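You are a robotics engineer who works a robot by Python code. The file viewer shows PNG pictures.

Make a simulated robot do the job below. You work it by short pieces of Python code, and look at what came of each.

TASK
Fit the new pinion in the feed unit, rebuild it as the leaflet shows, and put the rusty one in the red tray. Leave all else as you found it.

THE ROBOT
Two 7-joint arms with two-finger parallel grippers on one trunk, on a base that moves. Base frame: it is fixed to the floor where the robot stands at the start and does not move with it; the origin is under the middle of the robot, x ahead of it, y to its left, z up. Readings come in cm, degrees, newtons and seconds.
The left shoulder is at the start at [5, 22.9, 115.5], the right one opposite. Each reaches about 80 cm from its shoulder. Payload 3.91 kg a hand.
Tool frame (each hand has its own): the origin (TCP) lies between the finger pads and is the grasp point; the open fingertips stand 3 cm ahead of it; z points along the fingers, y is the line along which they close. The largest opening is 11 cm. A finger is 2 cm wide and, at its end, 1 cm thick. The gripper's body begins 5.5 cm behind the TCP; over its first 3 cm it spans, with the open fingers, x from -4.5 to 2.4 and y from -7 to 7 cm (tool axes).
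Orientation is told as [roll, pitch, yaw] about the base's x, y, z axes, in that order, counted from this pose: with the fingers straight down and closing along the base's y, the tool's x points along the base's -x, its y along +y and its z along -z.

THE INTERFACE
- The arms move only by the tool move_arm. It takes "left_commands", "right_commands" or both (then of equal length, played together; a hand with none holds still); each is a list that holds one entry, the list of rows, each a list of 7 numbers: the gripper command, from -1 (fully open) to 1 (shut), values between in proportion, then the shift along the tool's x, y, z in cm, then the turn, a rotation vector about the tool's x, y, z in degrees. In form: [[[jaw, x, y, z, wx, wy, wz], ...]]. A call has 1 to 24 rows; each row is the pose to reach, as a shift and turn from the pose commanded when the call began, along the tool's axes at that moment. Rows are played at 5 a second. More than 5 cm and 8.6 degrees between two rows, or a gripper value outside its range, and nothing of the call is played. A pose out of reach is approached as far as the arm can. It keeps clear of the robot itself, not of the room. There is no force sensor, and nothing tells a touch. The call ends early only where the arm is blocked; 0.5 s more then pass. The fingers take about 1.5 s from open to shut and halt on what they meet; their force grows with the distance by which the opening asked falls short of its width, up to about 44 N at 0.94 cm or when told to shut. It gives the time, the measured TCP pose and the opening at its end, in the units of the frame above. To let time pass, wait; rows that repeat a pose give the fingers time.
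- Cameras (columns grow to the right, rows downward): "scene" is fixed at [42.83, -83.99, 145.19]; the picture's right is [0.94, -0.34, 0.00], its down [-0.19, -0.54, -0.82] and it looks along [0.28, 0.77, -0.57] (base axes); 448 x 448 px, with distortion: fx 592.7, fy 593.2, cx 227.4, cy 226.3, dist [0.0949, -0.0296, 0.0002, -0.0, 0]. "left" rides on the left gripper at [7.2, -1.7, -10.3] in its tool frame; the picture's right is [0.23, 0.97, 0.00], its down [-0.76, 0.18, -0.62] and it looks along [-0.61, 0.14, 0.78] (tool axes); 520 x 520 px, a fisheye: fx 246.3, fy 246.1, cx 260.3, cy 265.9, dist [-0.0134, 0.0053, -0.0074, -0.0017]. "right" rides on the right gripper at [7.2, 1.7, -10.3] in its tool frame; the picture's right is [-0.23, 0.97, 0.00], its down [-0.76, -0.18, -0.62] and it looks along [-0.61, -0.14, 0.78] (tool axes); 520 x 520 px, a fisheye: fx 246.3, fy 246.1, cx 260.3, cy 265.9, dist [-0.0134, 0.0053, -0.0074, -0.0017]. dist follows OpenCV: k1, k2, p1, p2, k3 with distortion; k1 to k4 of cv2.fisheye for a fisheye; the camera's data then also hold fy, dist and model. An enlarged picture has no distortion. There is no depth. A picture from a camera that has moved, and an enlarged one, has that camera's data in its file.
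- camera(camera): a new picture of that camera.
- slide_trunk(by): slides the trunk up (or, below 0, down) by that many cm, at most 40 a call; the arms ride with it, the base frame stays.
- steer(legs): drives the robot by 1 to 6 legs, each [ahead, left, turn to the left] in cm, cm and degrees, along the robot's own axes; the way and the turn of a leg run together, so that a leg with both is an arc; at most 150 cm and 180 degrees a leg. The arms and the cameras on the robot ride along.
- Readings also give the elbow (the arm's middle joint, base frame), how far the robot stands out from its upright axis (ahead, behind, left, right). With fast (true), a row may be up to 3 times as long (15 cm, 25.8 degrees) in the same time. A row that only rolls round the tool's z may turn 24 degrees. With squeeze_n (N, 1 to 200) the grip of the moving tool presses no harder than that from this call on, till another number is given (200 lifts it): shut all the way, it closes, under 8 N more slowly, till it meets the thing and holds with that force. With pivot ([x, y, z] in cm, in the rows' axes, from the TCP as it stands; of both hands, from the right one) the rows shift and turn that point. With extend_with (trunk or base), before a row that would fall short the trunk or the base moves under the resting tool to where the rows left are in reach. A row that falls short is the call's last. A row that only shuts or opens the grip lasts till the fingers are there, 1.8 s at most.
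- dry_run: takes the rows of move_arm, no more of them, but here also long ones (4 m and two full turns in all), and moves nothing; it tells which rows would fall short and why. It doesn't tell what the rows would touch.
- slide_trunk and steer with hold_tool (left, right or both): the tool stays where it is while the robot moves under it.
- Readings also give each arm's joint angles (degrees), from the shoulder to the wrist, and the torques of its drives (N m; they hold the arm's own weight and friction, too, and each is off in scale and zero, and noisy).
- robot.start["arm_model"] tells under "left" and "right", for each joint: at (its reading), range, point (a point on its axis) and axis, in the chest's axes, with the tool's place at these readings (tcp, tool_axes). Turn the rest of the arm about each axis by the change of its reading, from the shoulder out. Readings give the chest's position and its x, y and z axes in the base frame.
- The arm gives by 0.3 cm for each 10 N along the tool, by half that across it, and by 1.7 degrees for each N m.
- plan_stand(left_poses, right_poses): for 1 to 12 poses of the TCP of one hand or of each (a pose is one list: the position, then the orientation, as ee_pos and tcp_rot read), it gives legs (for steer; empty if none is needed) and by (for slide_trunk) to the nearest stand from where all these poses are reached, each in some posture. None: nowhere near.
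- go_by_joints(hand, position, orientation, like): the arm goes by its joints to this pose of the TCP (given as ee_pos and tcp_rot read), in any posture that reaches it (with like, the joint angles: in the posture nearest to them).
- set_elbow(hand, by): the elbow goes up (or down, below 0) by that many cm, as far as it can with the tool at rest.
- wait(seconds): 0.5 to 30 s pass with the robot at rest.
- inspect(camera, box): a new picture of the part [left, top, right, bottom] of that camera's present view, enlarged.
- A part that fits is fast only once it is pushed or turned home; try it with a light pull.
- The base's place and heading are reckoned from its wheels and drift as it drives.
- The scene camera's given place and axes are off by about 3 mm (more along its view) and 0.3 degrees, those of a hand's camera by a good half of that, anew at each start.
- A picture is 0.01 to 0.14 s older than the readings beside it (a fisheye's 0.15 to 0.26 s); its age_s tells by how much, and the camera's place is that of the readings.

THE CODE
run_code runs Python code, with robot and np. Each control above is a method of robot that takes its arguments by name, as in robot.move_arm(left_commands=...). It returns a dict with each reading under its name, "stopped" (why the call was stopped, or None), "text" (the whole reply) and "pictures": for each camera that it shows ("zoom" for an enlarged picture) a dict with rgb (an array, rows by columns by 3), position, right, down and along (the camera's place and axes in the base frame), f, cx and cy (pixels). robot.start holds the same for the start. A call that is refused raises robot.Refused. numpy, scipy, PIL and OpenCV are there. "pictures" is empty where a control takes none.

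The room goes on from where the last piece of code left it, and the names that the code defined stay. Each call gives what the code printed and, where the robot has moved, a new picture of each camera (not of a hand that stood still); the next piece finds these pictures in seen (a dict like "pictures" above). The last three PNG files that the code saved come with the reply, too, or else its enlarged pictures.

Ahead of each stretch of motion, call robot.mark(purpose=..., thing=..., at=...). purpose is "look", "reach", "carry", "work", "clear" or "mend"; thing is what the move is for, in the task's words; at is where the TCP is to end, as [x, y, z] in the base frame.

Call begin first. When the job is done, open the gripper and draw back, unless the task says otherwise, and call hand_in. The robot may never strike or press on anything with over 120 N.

Request:
begin()

```text
The code runs in /workdir/runs/start0.
clock: 0.0
left_ee_pos: [59.48, 22.89, 92.46]
left_tcp_rot: [0.0, 0.0, 0.0]
left_opening: 11.01
left_joint angles: [57.0, 8.8, -15.6, 60.9, 19.8, -115.1, 10.1]
left_joint torques: [16.27, 1.22, 0.34, 4.49, -0.09, -0.07, -0.04]
left_elbow: [32.03, 27.14, 100.46]
right_ee_pos: [40.74, -9.13, 103.71]
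right_tcp_rot: [0.0, 0.0, 0.0]
right_opening: 10.99
right_joint angles: [101.2, 32.3, -89.6, 108.5, -79.0, 93.0, -103.5]
right_joint torques: [18.48, -0.52, 7.99, -0.48, -0.21, 0.18, -0.04]
right_elbow: [31.74, -37.7, 120.58]
trunk travel left (down, up): [-37.5, 12.8]
robot x, y, heading: [0.36, 0.2, 0.0]
stands out: [64.0, 29.5, 32.9, 43.4]
chest position: [-0.05, -0.02, 115.55]
chest axes: [[1.0, 0.0, 0.0], [0.0, 1.0, 0.0], [0.0, 0.0, 1.0]]
at 0 s; pictures: scene, right, left
```

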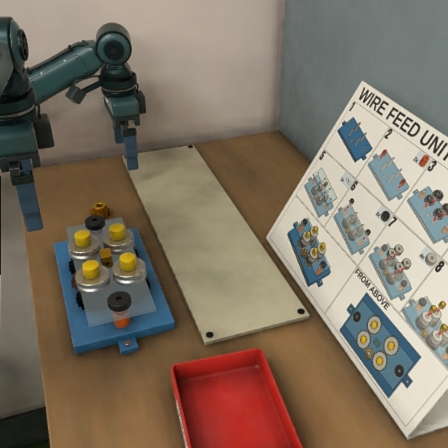

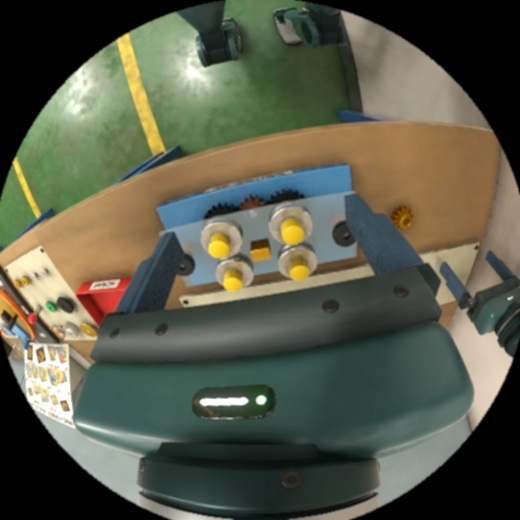

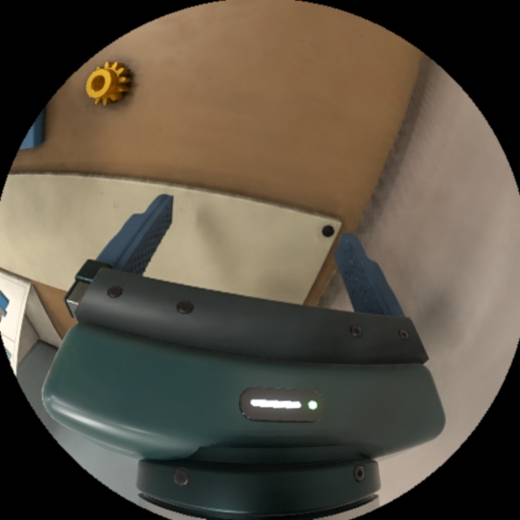

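```python
from PIL import Image
import cv2, json
print(robot.start.keys())
print({k:v for k,v in robot.start['pictures']['scene'].items() if k!='rgb'})
def insp(cam, box, name):
    r = robot.inspect(camera=cam, box=box)
    p = r['pictures']['zoom']
    Image.fromarray(p['rgb']).save(name)
    return p
z1=insp('scene',[260,70,448,258],'a.png')
z2=insp('scene',[280,240,448,440],'b.png')
z3=insp('scene',[35,190,205,360],'c.png')
print(z1['rgb'].shape, {k:v for k,v in z1.items() if k!='rgb'})
```

```text
dict_keys(['stopped', 'text', 'clock', 'left_ee_pos', 'left_tcp_rot', 'left_opening', 'left_joint angles', 'left_joint torques', 'left_elbow', 'right_ee_pos', 'right_tcp_rot', 'right_opening', 'right_joint angles', 'right_joint torques', 'right_elbow', 'trunk travel left (down, up)', 'robot x, y, heading', 'stands out', 'chest position', 'chest axes', 'pictures', 'arm_model'])
{'position': array([ 42.83, -83.99, 145.19]), 'right': array([ 0.9411, -0.3382,  0.    ]), 'down': array([-0.1923, -0.5351, -0.8226]), 'along': array([ 0.2782,  0.7742, -0.5686]), 'f': 592.7, 'cx': 227.4, 'cy': 226.3, 'fy': 593.2, 'dist': array([ 0.0949, -0.0296,  0.0002, -0.    ,  0.    ]), 'model': 'radial', 'age_s': 0.069}
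(448, 448, 3) {'position': array([ 42.83, -83.99, 145.19]), 'right': array([ 0.9411, -0.3382,  0.    ]), 'down': array([-0.1923, -0.5351, -0.8226]), 'along': array([ 0.2782,  0.7742, -0.5686]), 'f': 1421.7, 'cx': -76.2, 'cy': 372.0, 'age_s': 0.069}
at 0 s; pictures: a.png, b.png, c.png
```

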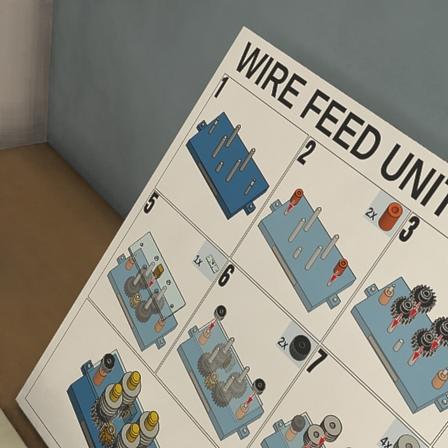

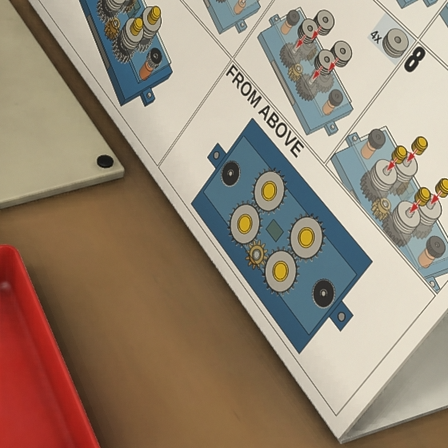

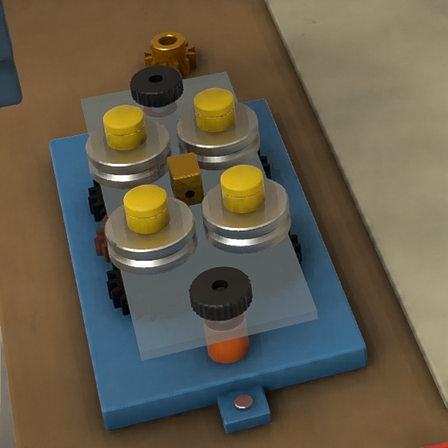

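```python
def up(p,name,s=2):
    im=Image.fromarray(p['rgb']); im=im.resize((im.width*s,im.height*s),Image.LANCZOS); im.save(name)
z1=insp('right',[10,335,110,435],'a.png'); up(z1,'a.png')
z2=insp('right',[150,150,370,310],'b.png'); up(z2,'b.png')
z3=insp('right',[0,240,140,380],'c.png'); up(z3,'c.png')
print(z1['rgb'].shape, {k:v for k,v in z1.items() if k!='rgb'})
```

```text
(520, 520, 3) {'position': array([ 33.51,  -7.35, 114.03]), 'right': array([2.274e-01, 9.738e-01, 4.000e-04]), 'down': array([ 0.7612, -0.178 ,  0.6237]), 'along': array([ 0.6074, -0.1415, -0.7817]), 'f': 287.4, 'cx': 616.1, 'cy': -96.5, 'age_s': 0.199}
at 0 s; pictures: a.png, b.png, c.png
```

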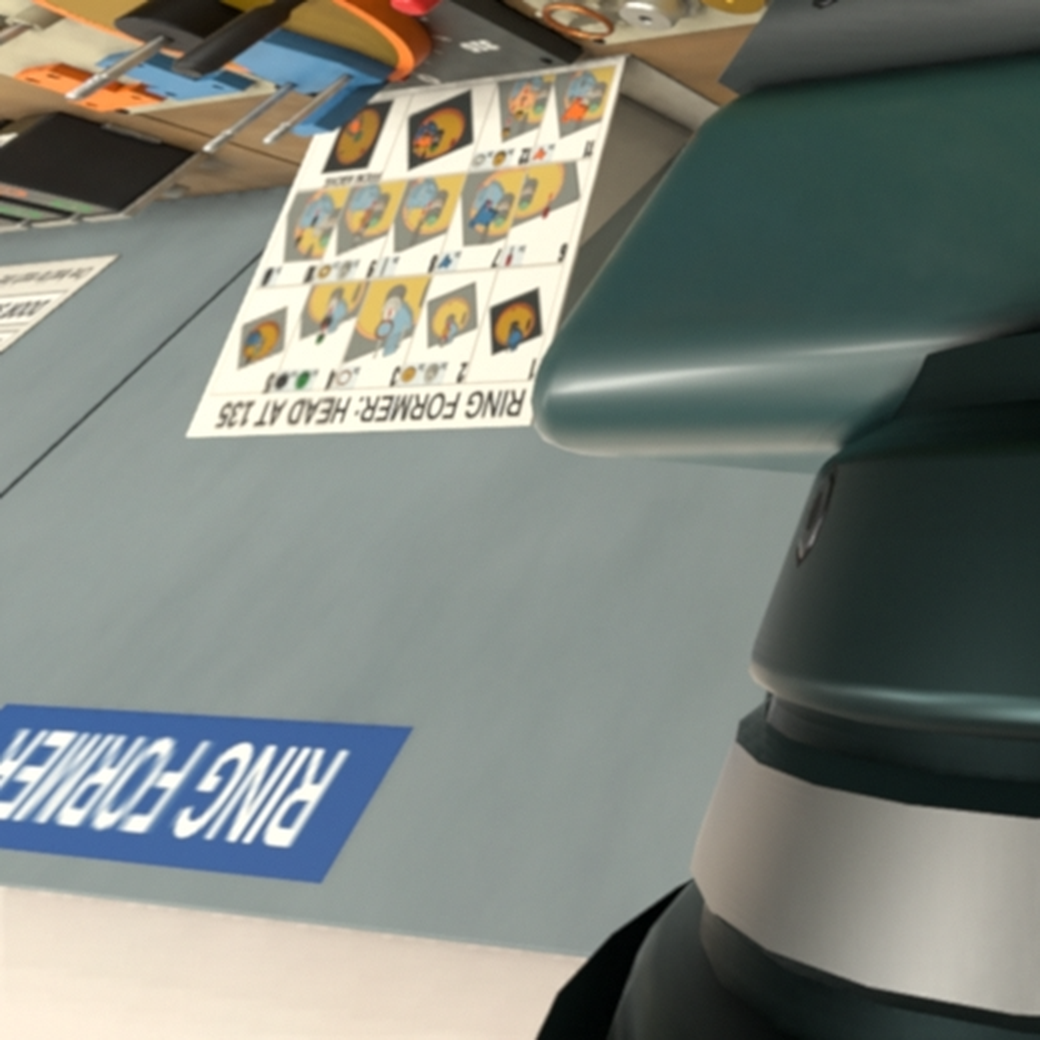

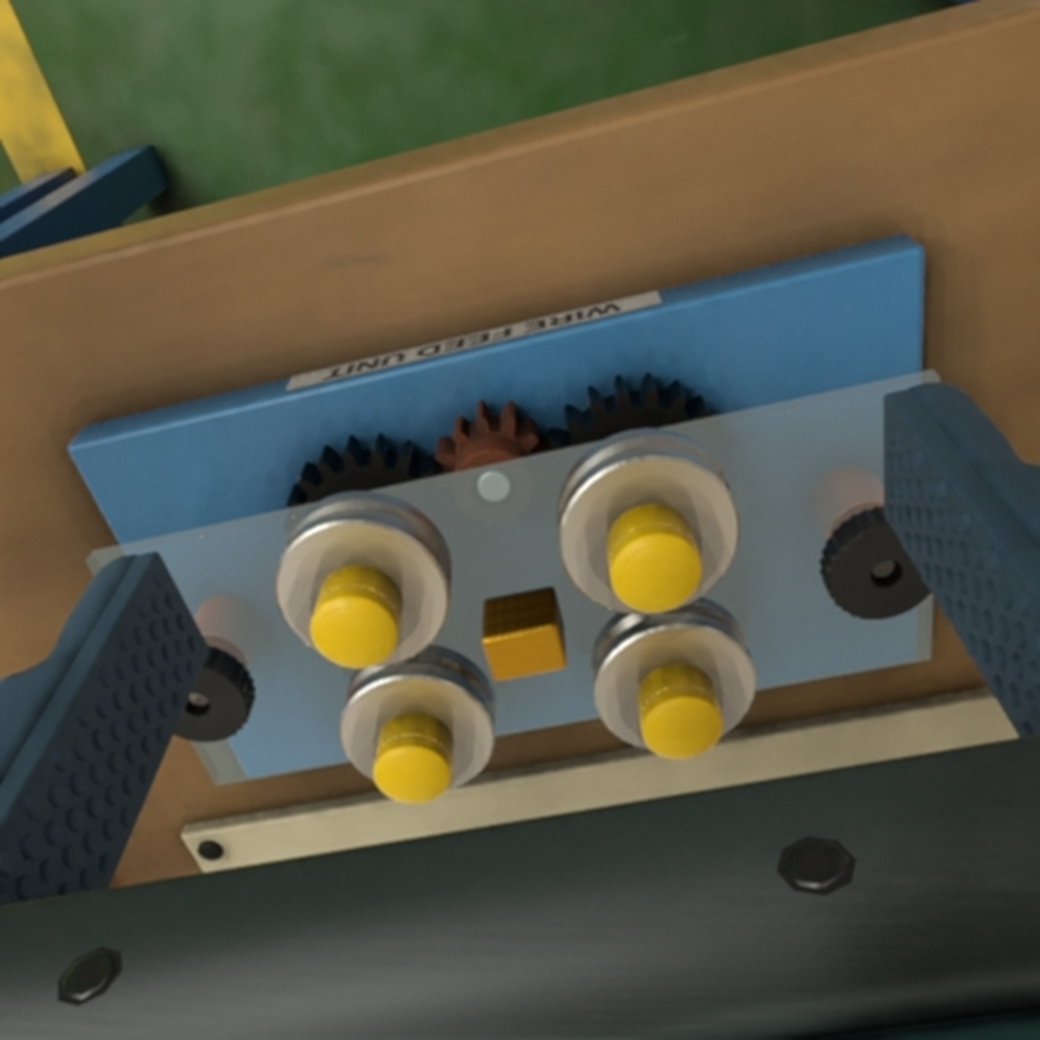

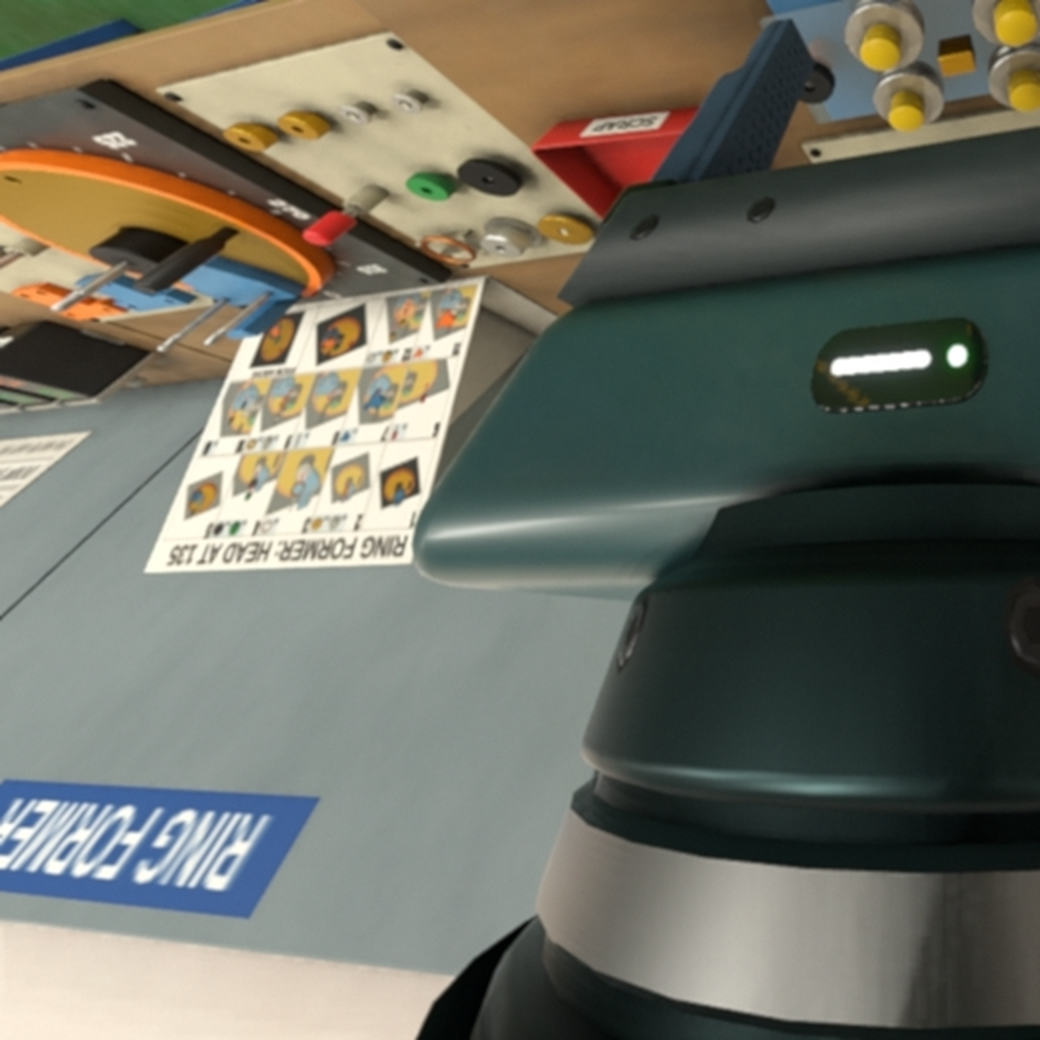

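```python
z1=insp('scene',[325,105,410,190],'a.png'); up(z1,'a.png')
z2=insp('scene',[363,140,448,250],'b.png'); up(z2,'b.png')
z3=insp('scene',[295,150,400,260],'c.png'); up(z3,'c.png')
```

```text
at 0 s; pictures: a.png, b.png, c.png
```

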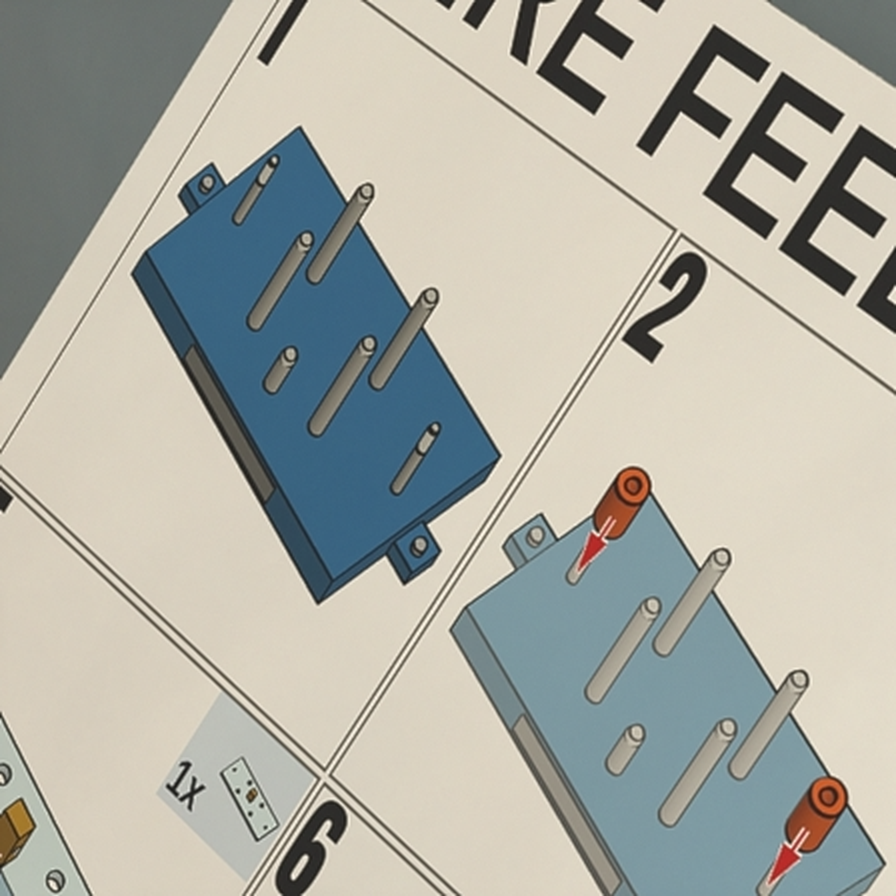

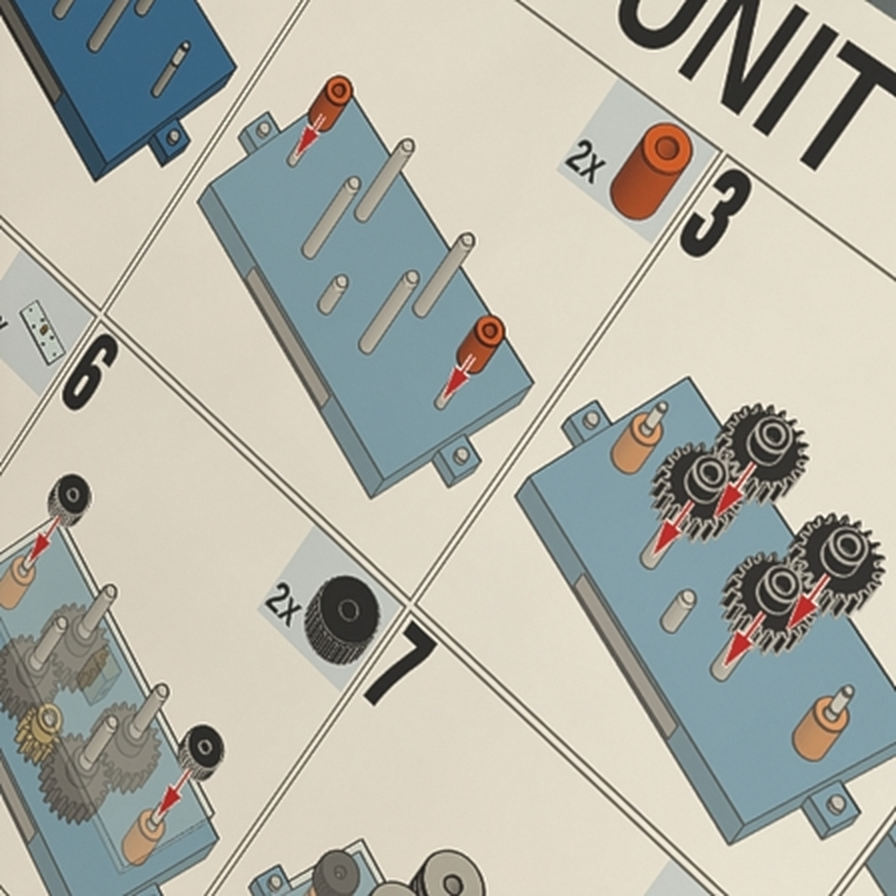

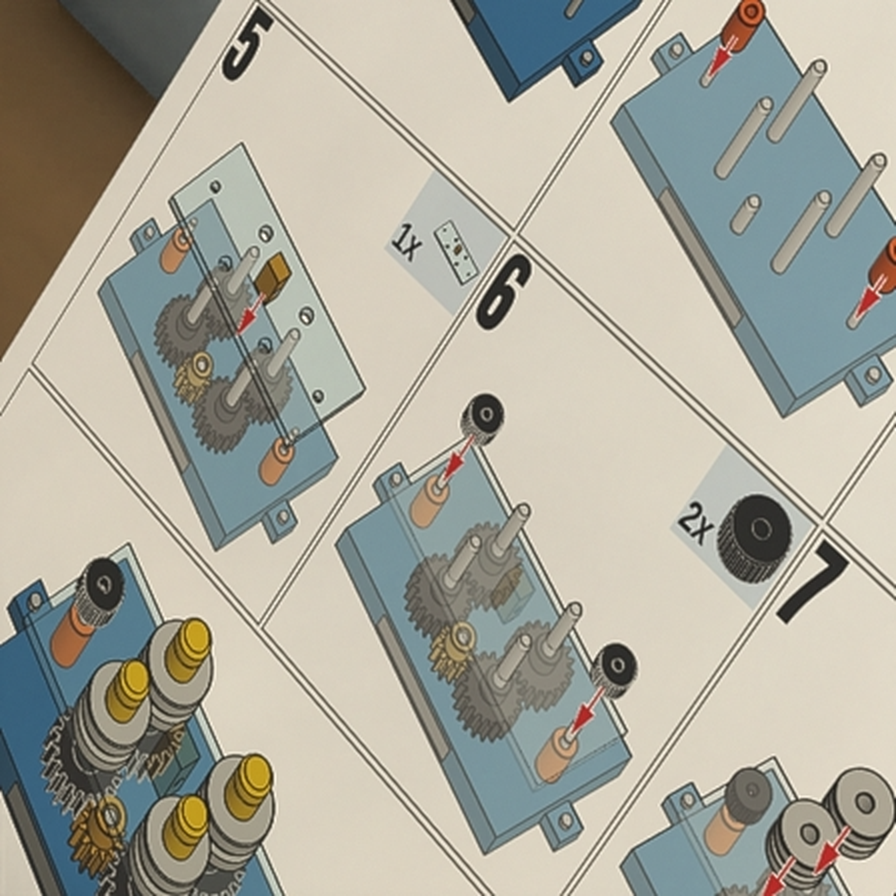

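```python
z1=insp('scene',[270,205,355,295],'a.png'); up(z1,'a.png')
z2=insp('scene',[358,220,448,370],'b.png'); up(z2,'b.png')
z3=insp('scene',[325,285,435,405],'c.png'); up(z3,'c.png')
```

```text
at 0 s; pictures: a.png, b.png, c.png
```

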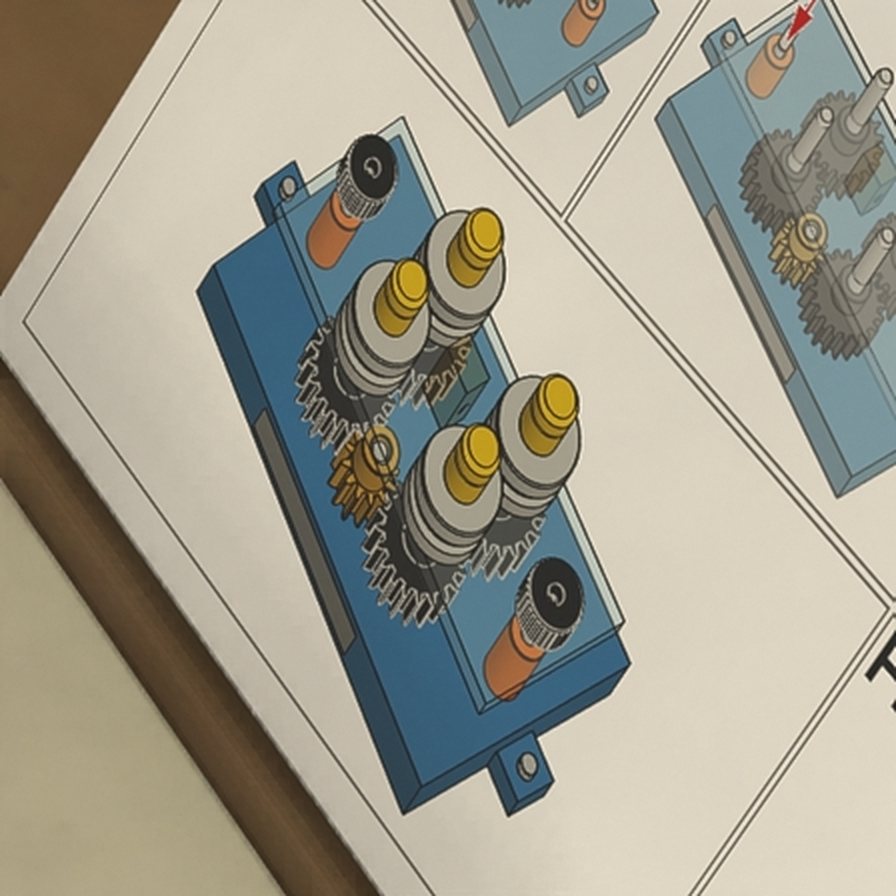

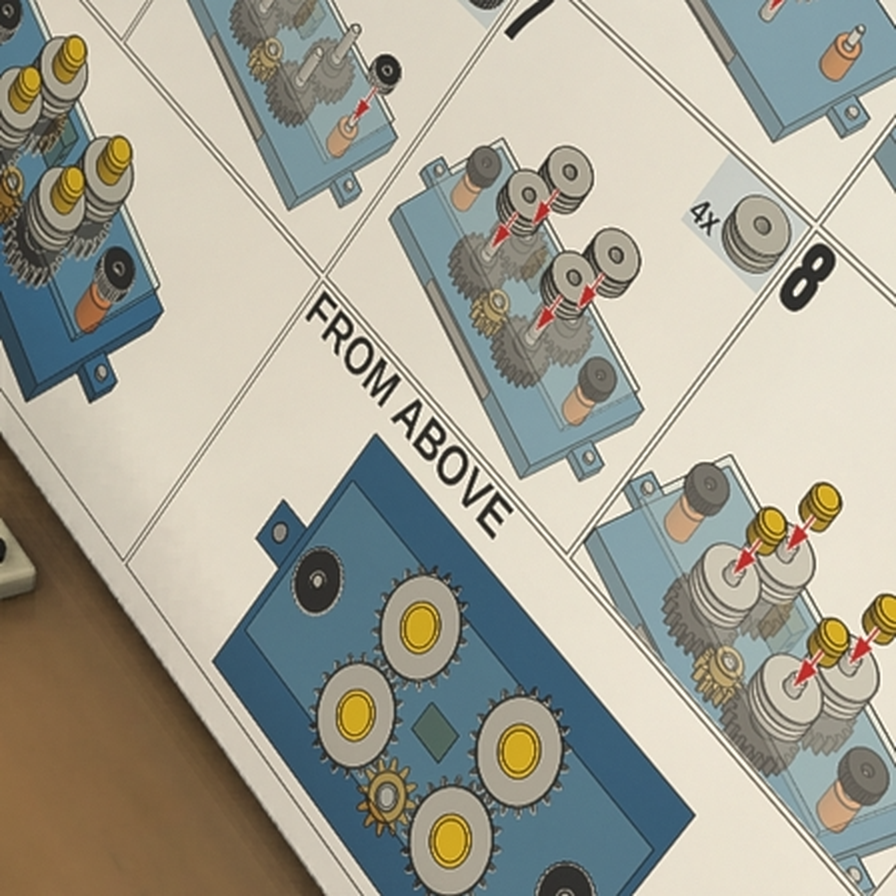

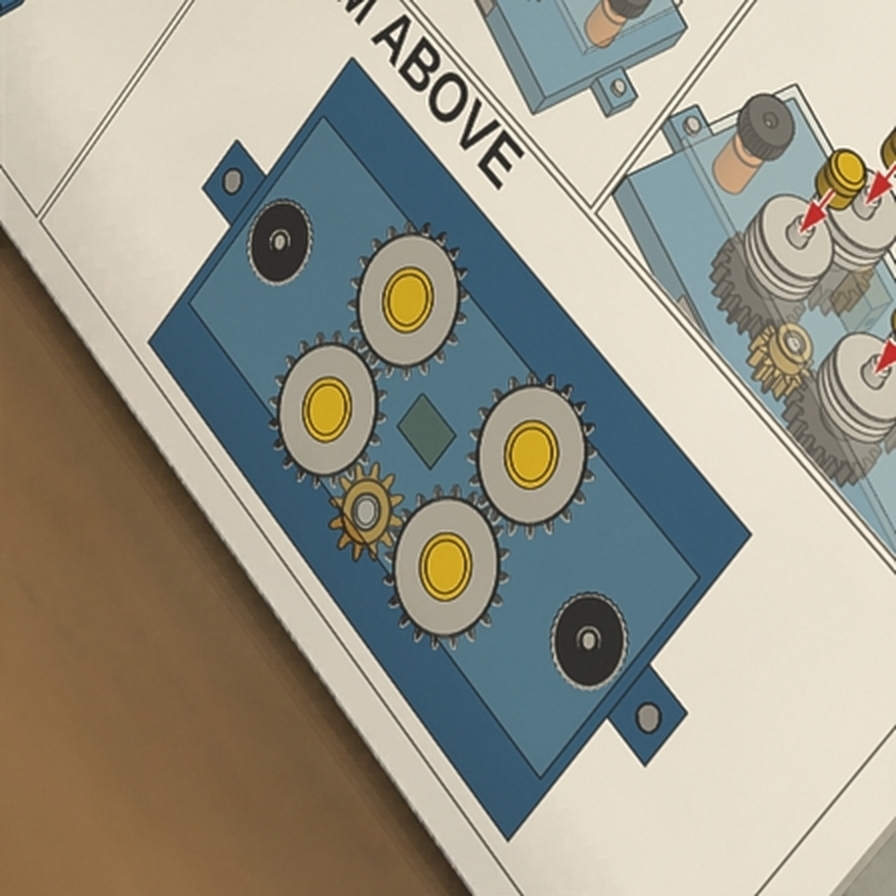

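```python
from scipy.spatial.transform import Rotation as Rot
from scipy.optimize import least_squares
def ray(p,u,v):
    f=p['f']; fy=p.get('fy',f); 
    if 'dist' in p and p.get('model') is not None:
        K=np.array([[f,0,p['cx']],[0,fy,p['cy']],[0,0,1.]])
        pt=np.array([[[u,v]]],float)
        if 'fish' in p['model']:
            x,y=cv2.fisheye.undistortPoints(pt,K,np.array(p['dist'],float))[0,0]
        else:
            x,y=cv2.undistortPoints(pt,K,np.array(p['dist'],float))[0,0]
    else:
        x=(u-p['cx'])/f; y=(v-p['cy'])/fy
    d=x*np.array(p['right'])+y*np.array(p['down'])+np.array(p['along'])
    return np.array(p['position'],float), d/np.linalg.norm(d)
def proj(p,X):
    X=np.atleast_2d(np.array(X,float))-np.array(p['position'])
    M=np.array([p['right'],p['down'],p['along']]).T
    c=X@np.linalg.inv(M).T
    f=p['f']; fy=p.get('fy',f)
    if 'dist' in p and p.get('model') is not None:
        k=p['dist']
        if 'fish' in p['model']:
            r=np.hypot(c[:,0],c[:,1]); th=np.arctan2(r,c[:,2])
            td=th*(1+k[0]*th**2+k[1]*th**4+k[2]*th**6+k[3]*th**8)
            x=c[:,0]/np.maximum(r,1e-9)*td; y=c[:,1]/np.maximum(r,1e-9)*td
        else:
            x=c[:,0]/c[:,2]; y=c[:,1]/c[:,2]; r2=x*x+y*y
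            s=1+k[0]*r2+k[1]*r2**2+k[4]*r2**3
            x,y=x*s+2*k[2]*x*y+k[3]*(r2+2*x*x), y*s+k[2]*(r2+2*y*y)+2*k[3]*x*y
    else:
        x=c[:,0]/c[:,2]; y=c[:,1]/c[:,2]
    return np.stack([x*f+p['cx'],y*fy+p['cy']],1)
def onz(p,u,v,z):
    o,d=ray(p,u,v); return o+d*(z-o[2])/d[2]
def tri(obs):
    A=np.zeros((3,3)); b=np.zeros(3); rs=[]
    for p,u,v in obs:
        o,d=ray(p,u,v); P=np.eye(3)-np.outer(d,d); A+=P; b+=P@o; rs.append((o,P))
    X=np.linalg.solve(A,b)
    return X.round(2),[round(float(np.linalg.norm(P@(X-o))),2) for o,P in rs]
S0=robot.start['pictures']
zs=insp('scene',[55,205,165,325],'a.png'); up(zs,'a.png')
zr=insp('right',[195,185,325,300],'b.png'); up(zr,'b.png')
zl=insp('left',[65,45,150,125],'c.png'); up(zl,'c.png')
for z in (zs,zr,zl): print({k:v for k,v in z.items() if k!='rgb'})
print(robot.start['arm_model'])
```

```text
{'position': array([ 42.83, -83.99, 145.19]), 'right': array([ 0.9411, -0.3382,  0.    ]), 'down': array([-0.1923, -0.5351, -0.8226]), 'along': array([ 0.2782,  0.7742, -0.5686]), 'f': 2222.6, 'cx': 661.3, 'cy': 79.5, 'age_s': 0.069}
{'position': array([ 33.51,  -7.35, 114.03]), 'right': array([2.274e-01, 9.738e-01, 4.000e-04]), 'down': array([ 0.7612, -0.178 ,  0.6237]), 'along': array([ 0.6074, -0.1415, -0.7817]), 'f': 924.2, 'cx': 261.1, 'cy': 355.9, 'age_s': 0.199}
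{'position': array([ 52.31,  21.18, 102.88]), 'right': array([-0.2261,  0.9741, -0.0015]), 'down': array([0.7618, 0.1778, 0.623 ]), 'along': array([ 0.6072,  0.1396, -0.7822]), 'f': 326.8, 'cx': 700.7, 'cy': 700.7, 'age_s': 0.162}
{'left': {'at': [57.04, 8.82, -15.65, 60.89, 19.8, -115.14, 10.07], 'range': [[-66.0, 170.0], [-23.0, 147.0], [-147.0, 147.0], [2.0, 144.0], [-164.0, 164.0], [-115.0, 115.0], [-172.0, 172.0]], 'point': [[5.0, 16.46, 0.0], [5.0, 22.9, 0.0], [12.71, 24.33, -5.0], [31.82, 27.12, -15.1], [41.28, 26.13, -12.72], [59.47, 22.9, -4.06], [59.47, 22.9, -9.56]], 'axis': [[0.0, -1.0, 0.0], [0.5441, 0.0, 0.839], [-0.8291, -0.1533, 0.5376], [-0.0229, -0.9516, -0.3066], [-0.8914, 0.1583, -0.4247], [-0.1748, -0.9846, 0.0], [0.0001, -0.0001, 1.0]], 'slides': [False, False, False, False, False, False, False], 'tcp': [59.47, 22.9, -23.06], 'tool_axes': [[-1.0, 0.0, 0.0001], [0.0, 1.0, 0.0001], [-0.0001, 0.0001, -1.0]]}, 'right': {'at': [101.17, 32.29, -89.65, 108.48, -79.05, 92.98, -103.46], 'range': [[-66.0, 170.0], [-23.0, 147.0], [-147.0, 147.0], [2.0, 144.0], [-164.0, 164.0], [-115.0, 115.0], [-172.0, 172.0]], 'point': [[5.0, -16.46, 0.0], [5.0, -22.9, 0.0], [12.71, -27.87, 1.52], [31.76, -37.77, 5.29], [35.9, -28.92, 6.17], [40.65, -9.11, 7.23], [40.65, -9.12, 1.73]], 'axis': [[0.0, -1.0, 0.0], [0.1936, 0.0, -0.9811], [0.8294, -0.5342, 0.1637], [-0.1969, -0.0052, 0.9804], [0.233, 0.9711, 0.052], [-0.9724, 0.2333, -0.0002], [0.0002, -0.0001, -1.0]], 'slides': [False, False, False, False, False, False, False], 'tcp': [40.65, -9.12, -11.77], 'tool_axes': [[-1.0, 0.0005, -0.0002], [0.0005, 1.0, -0.0001], [0.0002, -0.0001, -1.0]]}}
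at 0 s; pictures: a.png, b.png, c.png
```

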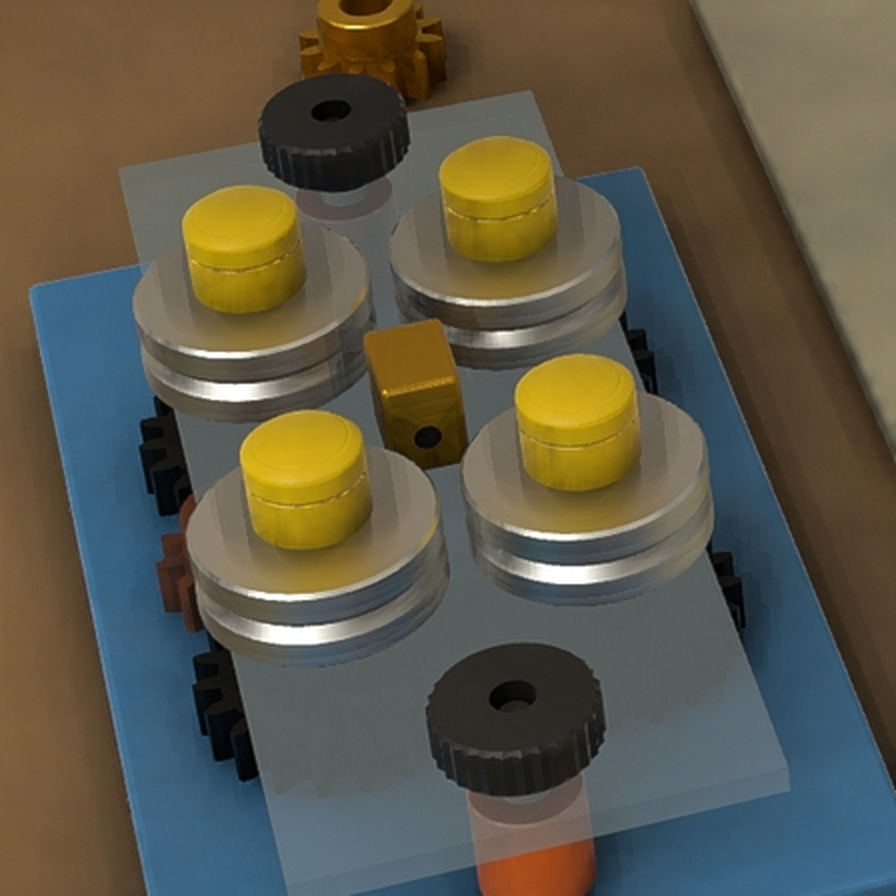

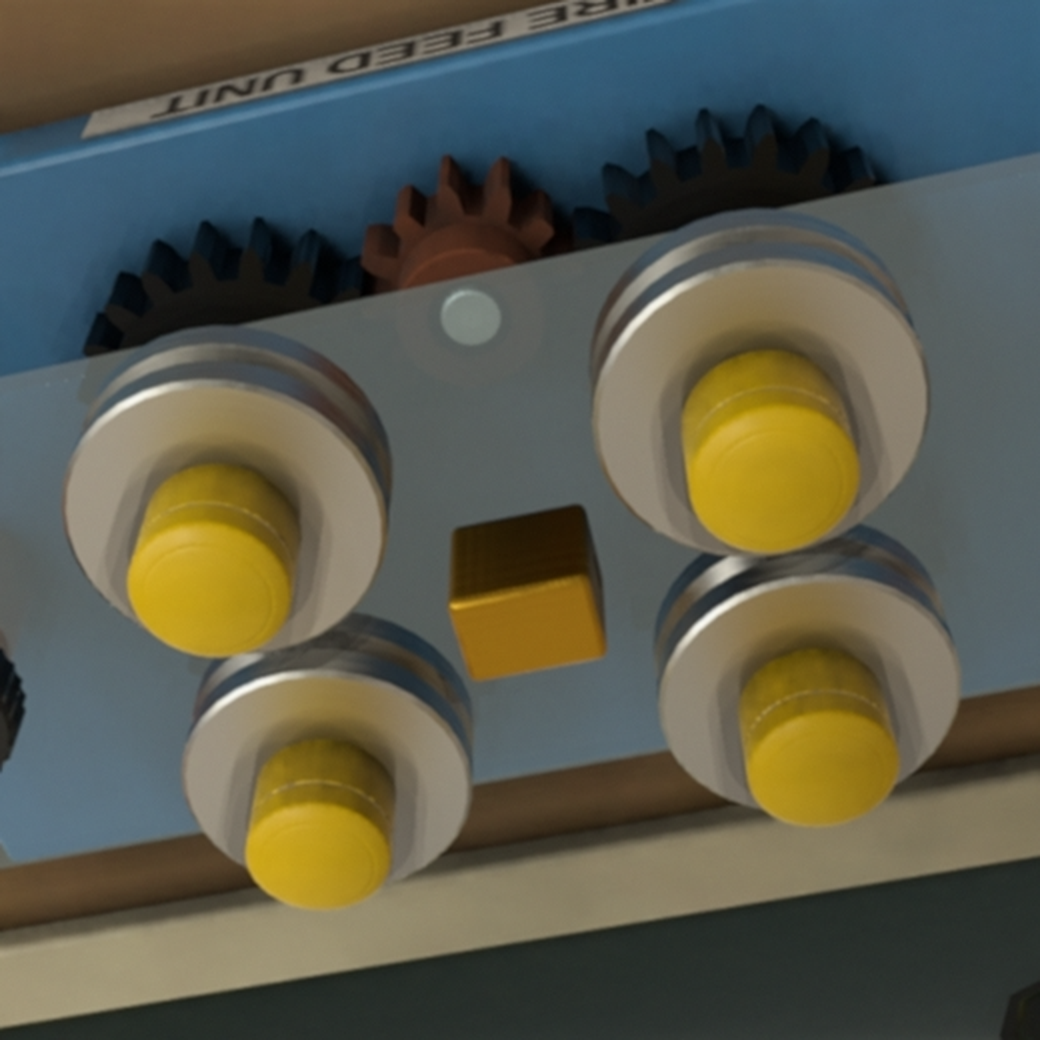

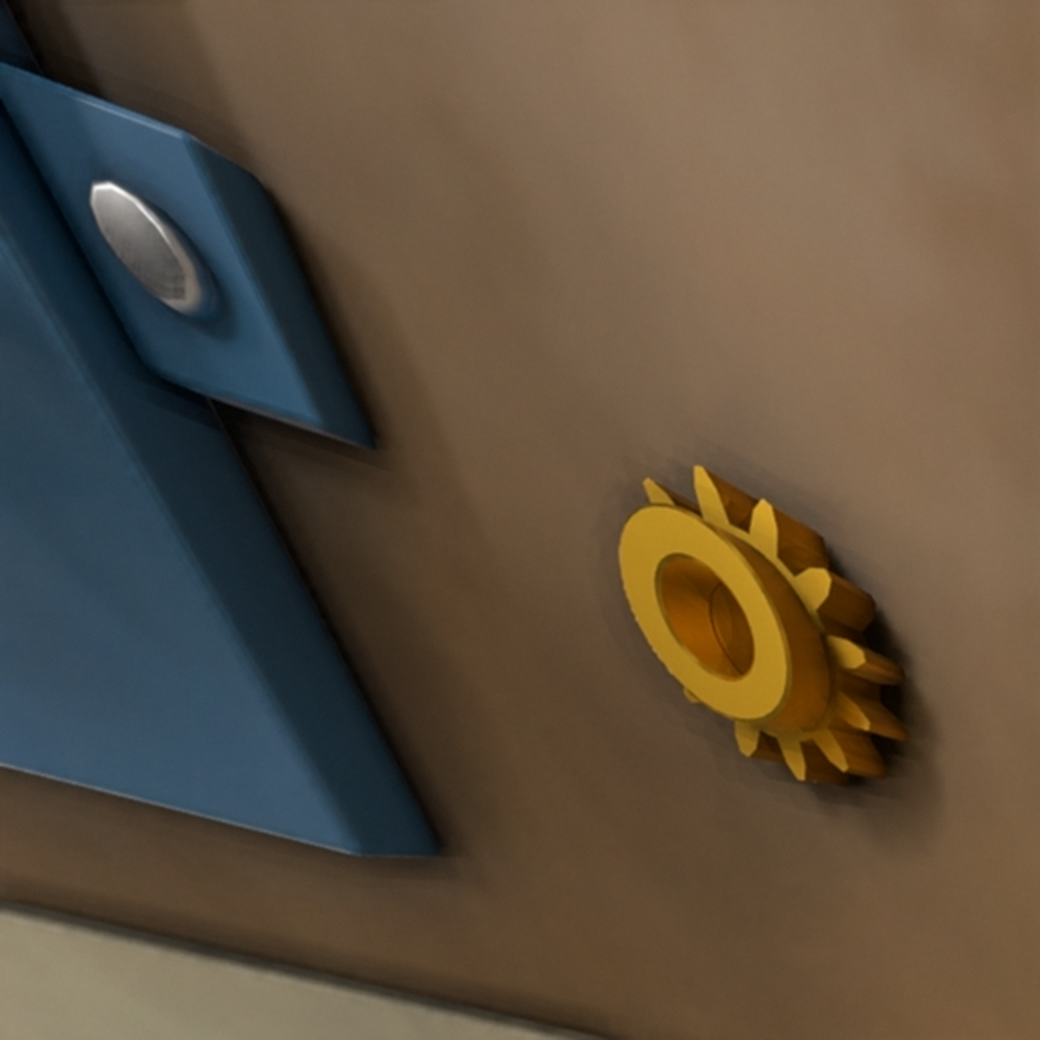

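```python
def h(p,u,v,s=2): return (p,(u+0.5)/s-0.5,(v+0.5)/s-0.5)
for n,a,b in [('cap nx-y',(301,448),(209,592)),('cap nx+y',(240,221),(773,486)),('cap fx-y',(575,390),(317,859)),('cap fx+y',(496,171),(821,772)),
   ('blk nx-y',(381,397),(451,605)),('blk fx-y',(456,381),(475,680)),('blk fx+y',(440,321),(606,654)),('blk nx+y',(364,334),(586,574))]:
    print(n,tri([h(zs,*a),h(zr,*b)]))
zs2=insp('scene',[45,195,185,365],'a.png'); up(zs2,'a.png')
zr2=insp('right',[150,150,370,310],'b.png'); up(zr2,'b.png')
zr3=insp('right',[320,170,430,270],'c.png'); up(zr3,'c.png')
```

```text
cap nx-y (array([ 46.99, -15.01,  92.69]), [0.0, 0.0])
cap nx+y (array([47.04, -7.06, 92.67]), [0.03, 0.03])
cap fx-y (array([ 52.24, -15.03,  92.71]), [0.02, 0.02])
cap fx+y (array([52.27, -7.07, 92.66]), [0.0, 0.0])
blk nx-y (array([ 48.88, -12.05,  91.3 ]), [0.03, 0.03])
blk fx-y (array([ 50.36, -12.04,  91.29]), [0.02, 0.02])
blk fx+y (array([50.4 , -9.96, 91.27]), [0.02, 0.02])
blk nx+y (array([48.86, -9.94, 91.31]), [0.03, 0.03])
at 0 s; pictures: a.png, b.png, c.png
```

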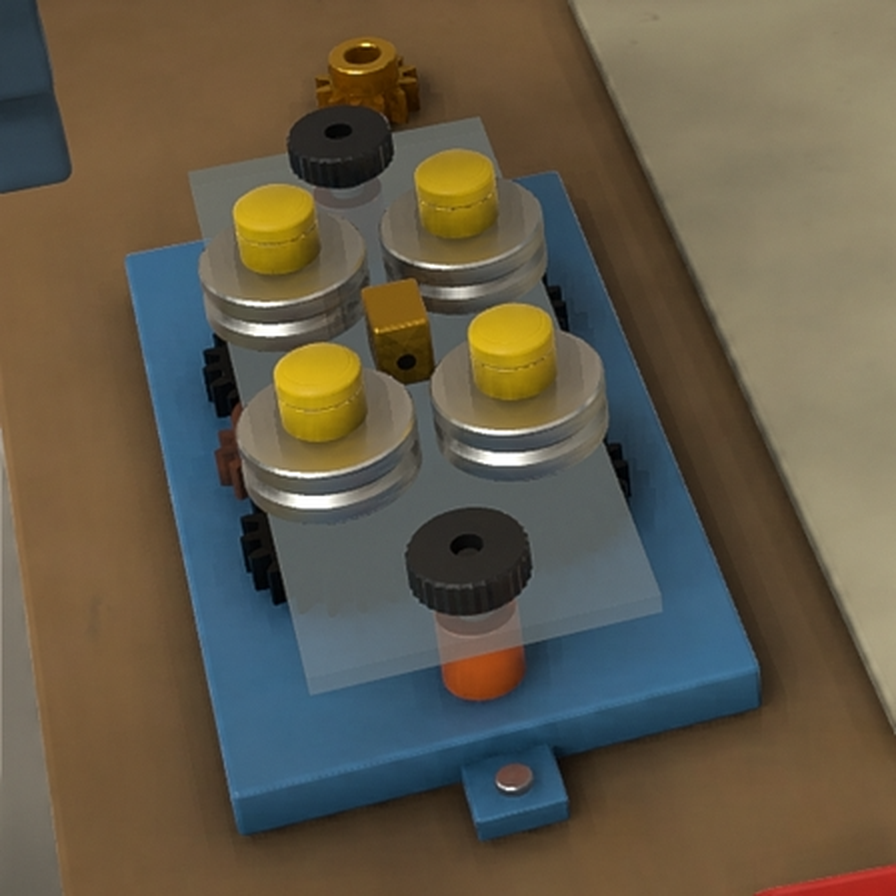

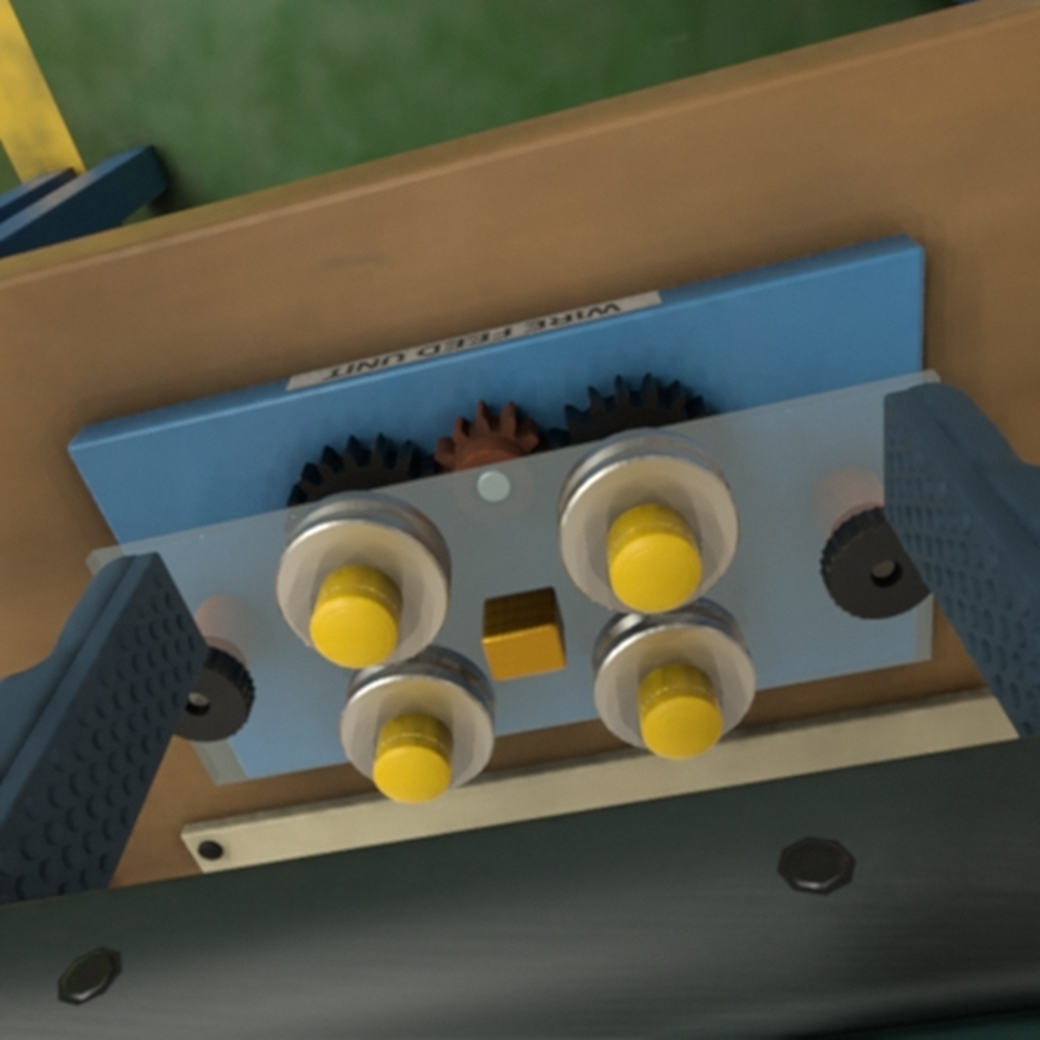

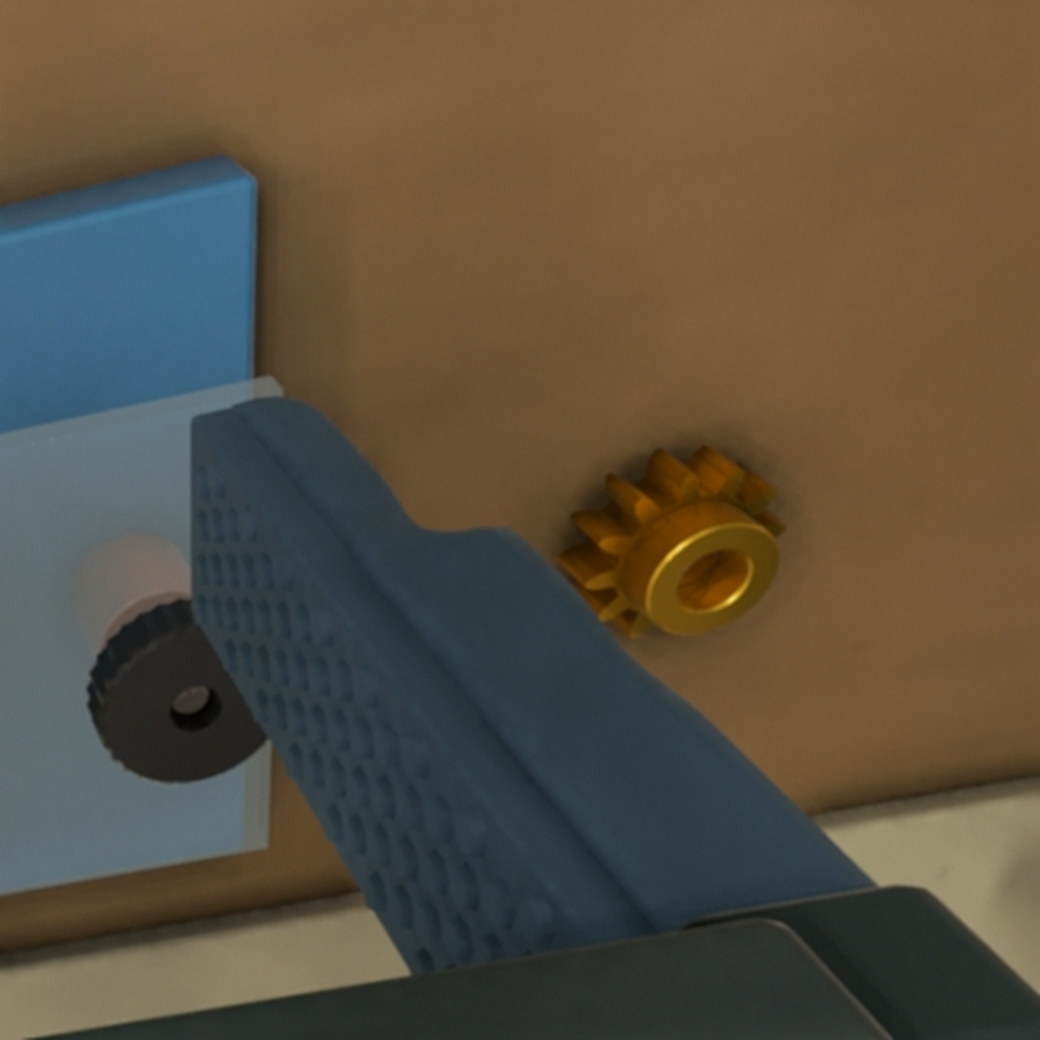

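```python
for n,a,b in [('nut -y',(466,544),(197,705)),('nut +y',(338,131),(886,573)),
   ('base top nx-y',(233,797),(70,447)),('base top nx+y',(125,257),(922,248)),('base bot nx-y',(243,834),(82,428)),('base top fx-y',(757,670),(247,777)),
   ('plate top nx-y',(308,679),(86,560)),('plate top nx+y',(189,172),(941,381)),('plate top fx-y',(661,596),(218,785)),('plate top fx+y',(480,117),(932,658))]:
    print(n,tri([h(zs2,*a),h(zr2,*b)]))
print('pinion top',tri([h(zs2,362,53),h(zr3,714,580),h(zl,703,616)]), tri([h(zs2,362,53),h(zr3,714,580)]), tri([h(zl,703,616),h(zr3,714,580)]))
print('base fx+y top', tri([h(zs2,557,172),h(zl,358,853)]))
print('mat screw', tri([(S0['scene'],209.5,334.5),h(zr2,210,849)]))
print('mat screw2', tri([(S0['scene'],127,156),(S0['left'],328,231)]))
zs3=insp('scene',[160,280,330,448],'a.png'); up(zs3,'a.png')
zs4=insp('scene',[100,110,290,220],'b.png'); up(zs4,'b.png')
zs5=insp('scene',[95,280,150,335],'c.png'); up(zs5,'c.png')
```

```text
nut -y (array([ 49.6 , -21.16,  90.81]), [0.02, 0.02])
nut +y (array([49.63, -0.86, 90.8 ]), [0.04, 0.04])
base top nx-y (array([ 42.69, -23.39,  86.17]), [0.02, 0.02])
base top nx+y (array([42.72,  1.36, 86.2 ]), [0.02, 0.02])
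base bot nx-y (array([ 42.7 , -23.46,  84.85]), [0.04, 0.04])
base top fx-y (array([ 56.51, -23.53,  86.24]), [0.02, 0.02])
plate top nx-y (array([ 45.02, -22.98,  89.15]), [0.02, 0.02])
plate top nx+y (array([45.12,  0.95, 89.2 ]), [0.02, 0.02])
plate top fx-y (array([ 54.23, -22.97,  89.14]), [0.01, 0.01])
plate top fx+y (array([54.28,  1.  , 89.11]), [0.03, 0.03])
pinion top (array([51.65,  9.57, 86.96]), [0.07, 0.03, 0.04]) (array([51.69,  9.62, 86.91]), [0.04, 0.04]) (array([51.61,  9.56, 86.95]), [0.0, 0.0])
base fx+y top (array([56.55,  1.23, 86.28]), [0.06, 0.06])
mat screw (array([ 60.59, -27.04,  85.61]), [0.07, 0.07])
mat screw2 (array([60.77, 28.85, 85.72]), [0.01, 0.01])
at 0 s; pictures: a.png, b.png, c.png
```

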